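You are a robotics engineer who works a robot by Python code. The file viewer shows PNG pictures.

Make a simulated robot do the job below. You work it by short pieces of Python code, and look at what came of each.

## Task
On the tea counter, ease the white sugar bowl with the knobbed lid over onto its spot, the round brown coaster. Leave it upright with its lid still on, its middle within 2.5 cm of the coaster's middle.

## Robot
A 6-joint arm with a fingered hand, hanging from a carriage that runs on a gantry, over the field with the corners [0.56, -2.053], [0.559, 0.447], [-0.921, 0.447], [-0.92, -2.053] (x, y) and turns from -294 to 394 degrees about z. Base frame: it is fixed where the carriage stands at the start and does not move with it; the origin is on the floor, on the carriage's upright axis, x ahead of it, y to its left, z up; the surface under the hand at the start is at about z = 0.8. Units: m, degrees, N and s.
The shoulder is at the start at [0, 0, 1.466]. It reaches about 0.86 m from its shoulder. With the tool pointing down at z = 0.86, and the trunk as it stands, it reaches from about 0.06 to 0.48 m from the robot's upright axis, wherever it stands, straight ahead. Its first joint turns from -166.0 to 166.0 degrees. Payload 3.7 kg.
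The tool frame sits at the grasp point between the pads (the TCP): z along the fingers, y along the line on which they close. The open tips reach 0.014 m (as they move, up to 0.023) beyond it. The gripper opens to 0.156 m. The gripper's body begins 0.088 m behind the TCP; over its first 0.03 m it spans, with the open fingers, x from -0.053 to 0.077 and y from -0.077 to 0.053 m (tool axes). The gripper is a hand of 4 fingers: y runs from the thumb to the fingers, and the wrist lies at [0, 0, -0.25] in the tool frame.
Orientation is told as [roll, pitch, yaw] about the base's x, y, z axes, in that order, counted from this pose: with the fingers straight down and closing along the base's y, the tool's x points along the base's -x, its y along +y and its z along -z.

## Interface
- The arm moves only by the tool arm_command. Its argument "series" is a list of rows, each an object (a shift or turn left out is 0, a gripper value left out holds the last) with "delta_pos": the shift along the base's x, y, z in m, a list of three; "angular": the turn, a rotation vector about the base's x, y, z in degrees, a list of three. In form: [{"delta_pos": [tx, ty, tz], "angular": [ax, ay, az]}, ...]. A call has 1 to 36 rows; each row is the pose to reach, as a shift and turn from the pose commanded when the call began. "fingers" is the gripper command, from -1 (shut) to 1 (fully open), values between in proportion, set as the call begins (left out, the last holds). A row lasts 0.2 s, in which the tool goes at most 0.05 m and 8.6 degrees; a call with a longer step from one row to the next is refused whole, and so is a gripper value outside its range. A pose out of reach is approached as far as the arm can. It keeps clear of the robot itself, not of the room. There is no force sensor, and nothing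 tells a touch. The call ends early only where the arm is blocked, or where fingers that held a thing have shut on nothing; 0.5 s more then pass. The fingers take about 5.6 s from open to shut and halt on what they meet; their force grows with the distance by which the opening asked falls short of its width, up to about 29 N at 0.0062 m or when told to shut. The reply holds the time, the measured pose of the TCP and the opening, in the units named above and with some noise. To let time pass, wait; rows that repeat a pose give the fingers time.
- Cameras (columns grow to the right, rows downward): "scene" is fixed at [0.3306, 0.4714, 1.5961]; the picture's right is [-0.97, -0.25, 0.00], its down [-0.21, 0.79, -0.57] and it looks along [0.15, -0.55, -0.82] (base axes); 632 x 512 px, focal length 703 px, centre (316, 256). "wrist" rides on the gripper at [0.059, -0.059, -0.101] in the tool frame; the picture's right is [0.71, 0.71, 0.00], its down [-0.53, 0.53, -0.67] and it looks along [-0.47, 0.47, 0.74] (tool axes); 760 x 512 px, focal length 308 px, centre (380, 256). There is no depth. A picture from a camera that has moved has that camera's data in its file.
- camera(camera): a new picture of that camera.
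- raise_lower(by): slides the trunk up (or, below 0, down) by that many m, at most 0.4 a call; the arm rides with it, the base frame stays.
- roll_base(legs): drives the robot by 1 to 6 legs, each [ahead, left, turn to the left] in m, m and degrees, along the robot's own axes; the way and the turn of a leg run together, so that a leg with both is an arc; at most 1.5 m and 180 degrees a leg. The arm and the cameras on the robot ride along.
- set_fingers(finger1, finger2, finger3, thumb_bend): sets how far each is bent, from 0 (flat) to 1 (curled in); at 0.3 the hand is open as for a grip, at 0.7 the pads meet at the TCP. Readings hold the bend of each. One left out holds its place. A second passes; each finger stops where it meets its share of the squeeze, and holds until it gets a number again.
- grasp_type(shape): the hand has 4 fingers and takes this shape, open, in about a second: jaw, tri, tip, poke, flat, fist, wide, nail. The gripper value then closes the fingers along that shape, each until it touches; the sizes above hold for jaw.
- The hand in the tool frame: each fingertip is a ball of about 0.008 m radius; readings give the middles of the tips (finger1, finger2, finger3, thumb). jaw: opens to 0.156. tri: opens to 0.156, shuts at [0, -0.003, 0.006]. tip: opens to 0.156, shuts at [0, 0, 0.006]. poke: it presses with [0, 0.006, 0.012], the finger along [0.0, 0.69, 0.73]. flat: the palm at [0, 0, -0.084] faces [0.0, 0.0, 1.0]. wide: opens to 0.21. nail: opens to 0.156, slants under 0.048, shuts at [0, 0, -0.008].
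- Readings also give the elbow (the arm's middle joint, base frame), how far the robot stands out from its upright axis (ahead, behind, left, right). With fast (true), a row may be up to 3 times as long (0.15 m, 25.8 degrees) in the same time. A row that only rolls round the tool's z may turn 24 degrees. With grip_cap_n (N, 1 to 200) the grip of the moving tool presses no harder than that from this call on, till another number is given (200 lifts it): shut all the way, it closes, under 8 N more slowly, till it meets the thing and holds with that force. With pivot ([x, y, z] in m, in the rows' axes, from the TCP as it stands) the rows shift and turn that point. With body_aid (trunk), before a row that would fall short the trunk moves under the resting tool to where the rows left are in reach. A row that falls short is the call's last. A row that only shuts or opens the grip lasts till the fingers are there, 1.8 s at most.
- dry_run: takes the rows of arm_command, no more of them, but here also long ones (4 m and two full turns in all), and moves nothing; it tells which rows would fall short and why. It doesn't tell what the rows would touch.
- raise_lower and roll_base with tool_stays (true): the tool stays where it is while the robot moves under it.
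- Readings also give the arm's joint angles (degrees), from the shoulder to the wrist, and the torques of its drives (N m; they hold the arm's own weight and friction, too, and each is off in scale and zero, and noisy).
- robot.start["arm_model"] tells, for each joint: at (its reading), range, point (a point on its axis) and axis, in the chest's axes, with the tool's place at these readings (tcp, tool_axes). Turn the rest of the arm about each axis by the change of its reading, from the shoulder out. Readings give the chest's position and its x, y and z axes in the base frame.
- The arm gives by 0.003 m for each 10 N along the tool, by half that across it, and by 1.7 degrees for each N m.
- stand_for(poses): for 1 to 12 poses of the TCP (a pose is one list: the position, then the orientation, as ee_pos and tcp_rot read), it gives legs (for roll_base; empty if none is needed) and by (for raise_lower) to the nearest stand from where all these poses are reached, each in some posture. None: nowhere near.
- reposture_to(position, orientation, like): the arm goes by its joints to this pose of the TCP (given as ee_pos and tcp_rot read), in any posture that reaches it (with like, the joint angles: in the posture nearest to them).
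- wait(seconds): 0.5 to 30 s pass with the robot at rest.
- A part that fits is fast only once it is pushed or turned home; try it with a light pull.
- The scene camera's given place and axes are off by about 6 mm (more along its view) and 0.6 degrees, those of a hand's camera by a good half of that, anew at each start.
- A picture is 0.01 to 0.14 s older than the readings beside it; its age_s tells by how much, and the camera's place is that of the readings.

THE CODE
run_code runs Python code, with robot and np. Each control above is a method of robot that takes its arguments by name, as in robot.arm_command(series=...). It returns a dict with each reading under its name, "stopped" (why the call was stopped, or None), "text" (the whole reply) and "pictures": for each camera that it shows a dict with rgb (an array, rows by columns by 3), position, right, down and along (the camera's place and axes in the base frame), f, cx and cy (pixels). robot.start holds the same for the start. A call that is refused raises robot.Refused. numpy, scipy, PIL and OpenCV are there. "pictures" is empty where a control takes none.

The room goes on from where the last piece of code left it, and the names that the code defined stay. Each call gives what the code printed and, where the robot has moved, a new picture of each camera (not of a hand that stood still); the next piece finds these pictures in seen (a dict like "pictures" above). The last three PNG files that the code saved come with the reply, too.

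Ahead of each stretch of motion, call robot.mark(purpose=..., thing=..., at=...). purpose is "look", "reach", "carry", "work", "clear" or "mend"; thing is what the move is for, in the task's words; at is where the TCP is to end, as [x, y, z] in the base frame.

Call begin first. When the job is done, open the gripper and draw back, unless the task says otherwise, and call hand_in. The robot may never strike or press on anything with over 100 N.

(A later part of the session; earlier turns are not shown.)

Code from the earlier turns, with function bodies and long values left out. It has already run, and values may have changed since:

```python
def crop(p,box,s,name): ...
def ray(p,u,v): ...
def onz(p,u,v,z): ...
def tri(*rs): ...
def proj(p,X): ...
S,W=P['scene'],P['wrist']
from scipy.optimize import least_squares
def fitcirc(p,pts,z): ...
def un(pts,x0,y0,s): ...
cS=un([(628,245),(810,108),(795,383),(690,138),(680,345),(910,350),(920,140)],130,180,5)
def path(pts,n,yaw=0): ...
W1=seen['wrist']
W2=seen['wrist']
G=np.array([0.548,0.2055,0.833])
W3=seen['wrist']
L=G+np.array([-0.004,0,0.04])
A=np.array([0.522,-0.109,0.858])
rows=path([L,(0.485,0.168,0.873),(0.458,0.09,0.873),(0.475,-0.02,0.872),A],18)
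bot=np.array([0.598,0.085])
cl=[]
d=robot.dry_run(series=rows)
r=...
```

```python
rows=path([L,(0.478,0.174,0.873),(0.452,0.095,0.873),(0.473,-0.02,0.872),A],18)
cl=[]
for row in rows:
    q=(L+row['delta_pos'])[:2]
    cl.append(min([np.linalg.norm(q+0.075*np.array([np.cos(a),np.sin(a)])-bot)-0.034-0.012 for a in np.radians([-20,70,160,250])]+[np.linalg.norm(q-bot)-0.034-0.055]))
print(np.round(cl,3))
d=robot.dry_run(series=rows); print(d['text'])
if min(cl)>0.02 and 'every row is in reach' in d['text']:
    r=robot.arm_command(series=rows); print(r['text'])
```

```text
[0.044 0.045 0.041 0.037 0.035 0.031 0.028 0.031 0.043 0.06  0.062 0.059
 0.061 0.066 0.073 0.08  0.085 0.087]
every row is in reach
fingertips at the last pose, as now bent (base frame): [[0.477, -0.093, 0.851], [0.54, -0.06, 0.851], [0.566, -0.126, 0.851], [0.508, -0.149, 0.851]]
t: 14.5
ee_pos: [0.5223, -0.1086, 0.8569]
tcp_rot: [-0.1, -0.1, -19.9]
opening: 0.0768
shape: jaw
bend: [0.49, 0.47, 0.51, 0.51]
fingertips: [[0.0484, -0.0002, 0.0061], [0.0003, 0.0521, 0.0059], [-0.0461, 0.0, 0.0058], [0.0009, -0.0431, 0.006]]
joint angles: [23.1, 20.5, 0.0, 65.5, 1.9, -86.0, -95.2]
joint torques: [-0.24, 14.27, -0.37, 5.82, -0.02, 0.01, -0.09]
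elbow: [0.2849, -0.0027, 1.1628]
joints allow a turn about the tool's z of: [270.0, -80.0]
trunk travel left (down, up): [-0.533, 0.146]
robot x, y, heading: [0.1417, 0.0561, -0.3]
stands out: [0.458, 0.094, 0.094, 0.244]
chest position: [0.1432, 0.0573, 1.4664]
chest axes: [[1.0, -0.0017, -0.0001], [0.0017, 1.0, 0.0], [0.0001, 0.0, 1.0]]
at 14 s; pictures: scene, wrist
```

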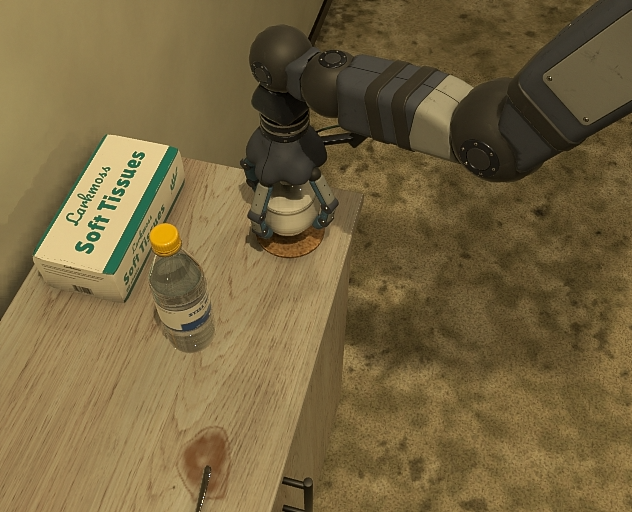

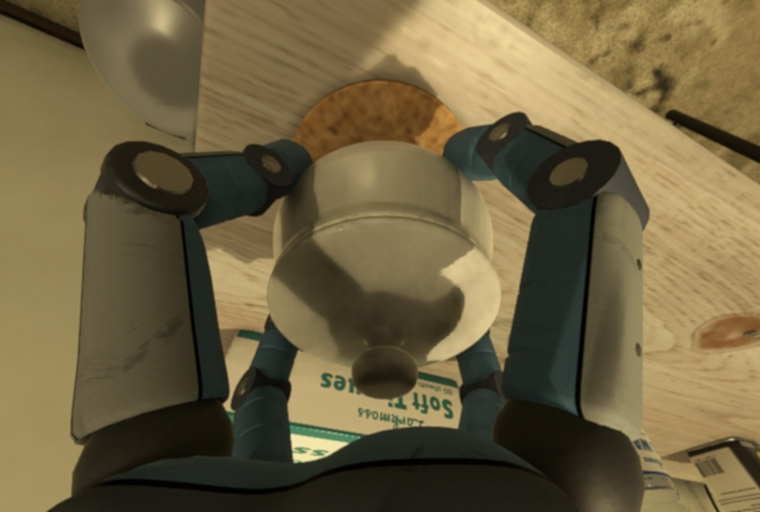

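```python
W5=seen['wrist']
e=[(292,138),(312,106),(340,89),(380,80),(420,90),(445,106),(461,126)]
X=np.array([onz(W5,u,v,0.805)[:2] for u,v in e])
cc=least_squares(lambda q:np.linalg.norm(X-q,axis=1)-0.0495,[0.523,-0.107]).x
print(fitcirc(W5,e,0.805),cc)
D=np.array([0.522,-0.109,0.836])
if np.linalg.norm(cc-[0.523,-0.107])<0.007:
    r=robot.arm_command(series=path([A,D],5)); print(r['text'])
```

```text
(array([ 0.5224, -0.1091,  0.0495]), np.float64(0.00029617161672149117)) [ 0.5225 -0.1091]
t: 15.8
ee_pos: [0.5231, -0.1081, 0.8365]
tcp_rot: [-0.1, -0.1, -19.8]
opening: 0.0768
shape: jaw
bend: [0.49, 0.47, 0.51, 0.51]
fingertips: [[0.0484, -0.0002, 0.0061], [0.0003, 0.0521, 0.0059], [-0.0461, 0.0, 0.0058], [0.0009, -0.0431, 0.006]]
joint angles: [23.4, 21.7, 0.0, 59.0, 0.6, -80.7, -94.2]
joint torques: [0.52, 12.78, -0.33, 4.99, -0.18, 0.26, 0.03]
elbow: [0.2857, -0.0082, 1.1632]
joints allow a turn about the tool's z of: [270.0, -80.0]
trunk travel left (down, up): [-0.533, 0.146]
robot x, y, heading: [0.1416, 0.0561, -0.3]
stands out: [0.459, 0.094, 0.094, 0.244]
chest position: [0.1431, 0.0572, 1.4665]
chest axes: [[1.0, -0.0017, -0.0001], [0.0017, 1.0, 0.0], [0.0001, 0.0, 1.0]]
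at 16 s; pictures: scene, wrist
```

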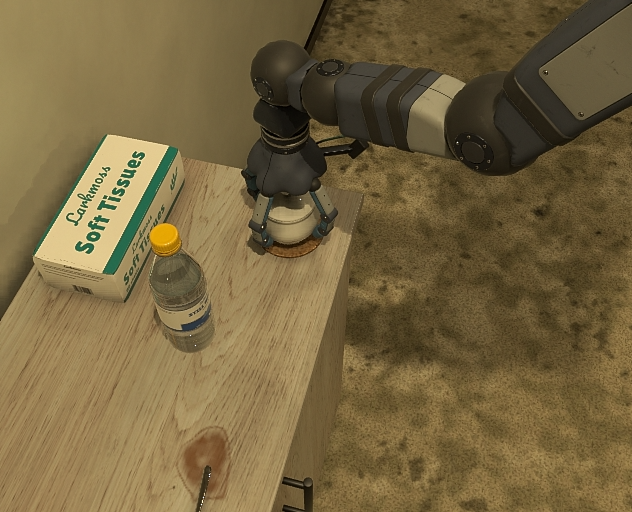

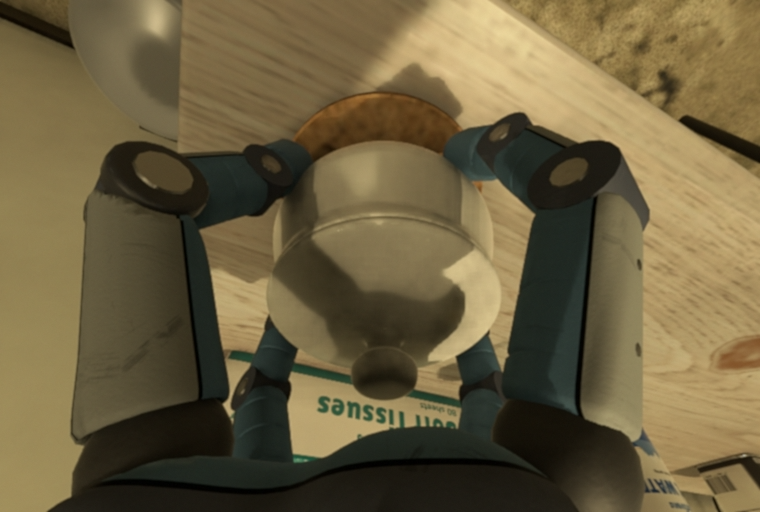

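```python
U=np.array([0.522,-0.109,0.975])
robot.mark(purpose='clear',thing='white sugar bowl',at=list(U))
r=robot.arm_command(series=[{'delta_pos':[0,0,0]}],fingers=0.7); print(r['text'])
if r['opening']>0.115:
    r=robot.arm_command(series=path([D,U],7),fingers=1); print(r['text'])
```

```text
t: 17.9
ee_pos: [0.5228, -0.1082, 0.8358]
tcp_rot: [-0.1, -0.1, -19.9]
opening: 0.133
shape: jaw
bend: [0.36, 0.35, 0.36, 0.36]
fingertips: [[0.0739, -0.0001, 0.0062], [-0.0001, 0.0756, 0.0058], [-0.0745, -0.0005, 0.0058], [0.0001, -0.0738, 0.0064]]
joint angles: [23.3, 21.7, 0.0, 58.9, 0.9, -80.5, -94.4]
joint torques: [0.18, 13.46, -0.48, 4.76, -0.1, -0.01, -0.03]
elbow: [0.2857, -0.0082, 1.1632]
joints allow a turn about the tool's z of: [270.0, -80.0]
trunk travel left (down, up): [-0.533, 0.146]
robot x, y, heading: [0.1417, 0.0561, -0.3]
stands out: [0.466, 0.094, 0.094, 0.251]
chest position: [0.1433, 0.0572, 1.4664]
chest axes: [[1.0, -0.0017, 0.0], [0.0017, 1.0, 0.0], [0.0, 0.0, 1.0]]
t: 19.9
ee_pos: [0.5221, -0.1087, 0.9732]
tcp_rot: [-0.1, -0.2, -19.9]
opening: 0.155
shape: jaw
bend: [0.3, 0.3, 0.3, 0.31]
fingertips: [[0.0857, 0.0001, 0.0062], [0.0001, 0.0857, 0.0059], [-0.0862, -0.0002, 0.0058], [-0.0002, -0.086, 0.0063]]
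joint angles: [23.5, 20.8, 0.0, 90.2, -0.4, -111.0, -93.4]
joint torques: [-0.4, 13.52, -0.37, 5.23, -0.03, -0.11, -0.01]
elbow: [0.284, -0.0053, 1.1624]
joints allow a turn about the tool's z of: [260.0, -80.0]
trunk travel left (down, up): [-0.533, 0.146]
robot x, y, heading: [0.1417, 0.0561, -0.3]
stands out: [0.472, 0.094, 0.094, 0.258]
chest position: [0.1432, 0.0572, 1.4664]
chest axes: [[1.0, -0.0017, 0.0], [0.0017, 1.0, 0.0], [0.0, 0.0, 1.0]]
at 20 s; pictures: scene, wrist
```

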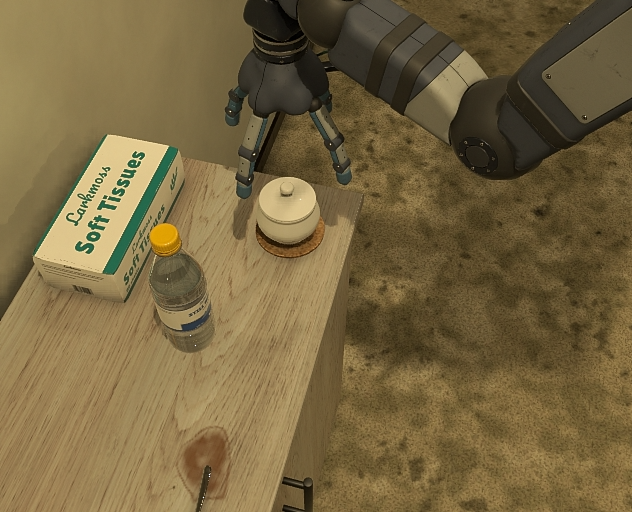

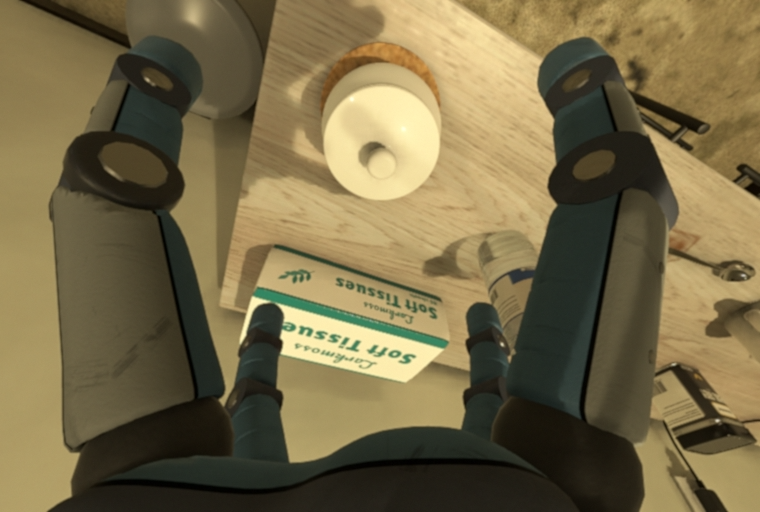

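```python
W6,S6=seen['wrist'],seen['scene']
k=onz(W6,382,164,0.894); c6=fitcirc(W6,[(321,102),(328,74),(350,50),(380,42),(412,52),(433,76),(440,102)],0.805)
print(k,c6,np.linalg.norm(k[:2]-c6[0][:2]))
ks=onz(S6,286.5,187,0.894); print(ks,np.linalg.norm(ks[:2]-fitcirc(S,cS,0.805)[0][:2]))
crop(S6,(235,160,345,270),7,'a.png')
```

```text
[ 0.5253 -0.1075  0.894 ] (array([ 0.5235, -0.1098,  0.0491]), np.float64(0.00028818417117037337)) 0.0029241179965356244
[ 0.5205 -0.0998  0.894 ] 0.002250001382846552
at 20 s; pictures: a.png
```

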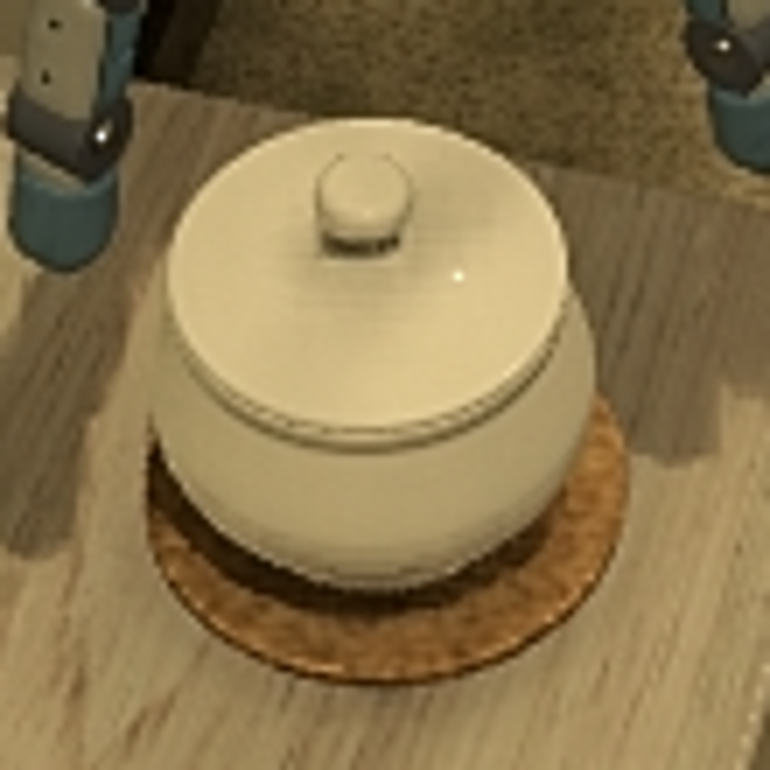

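Request:
hand_in()

```text
Handed in.
```

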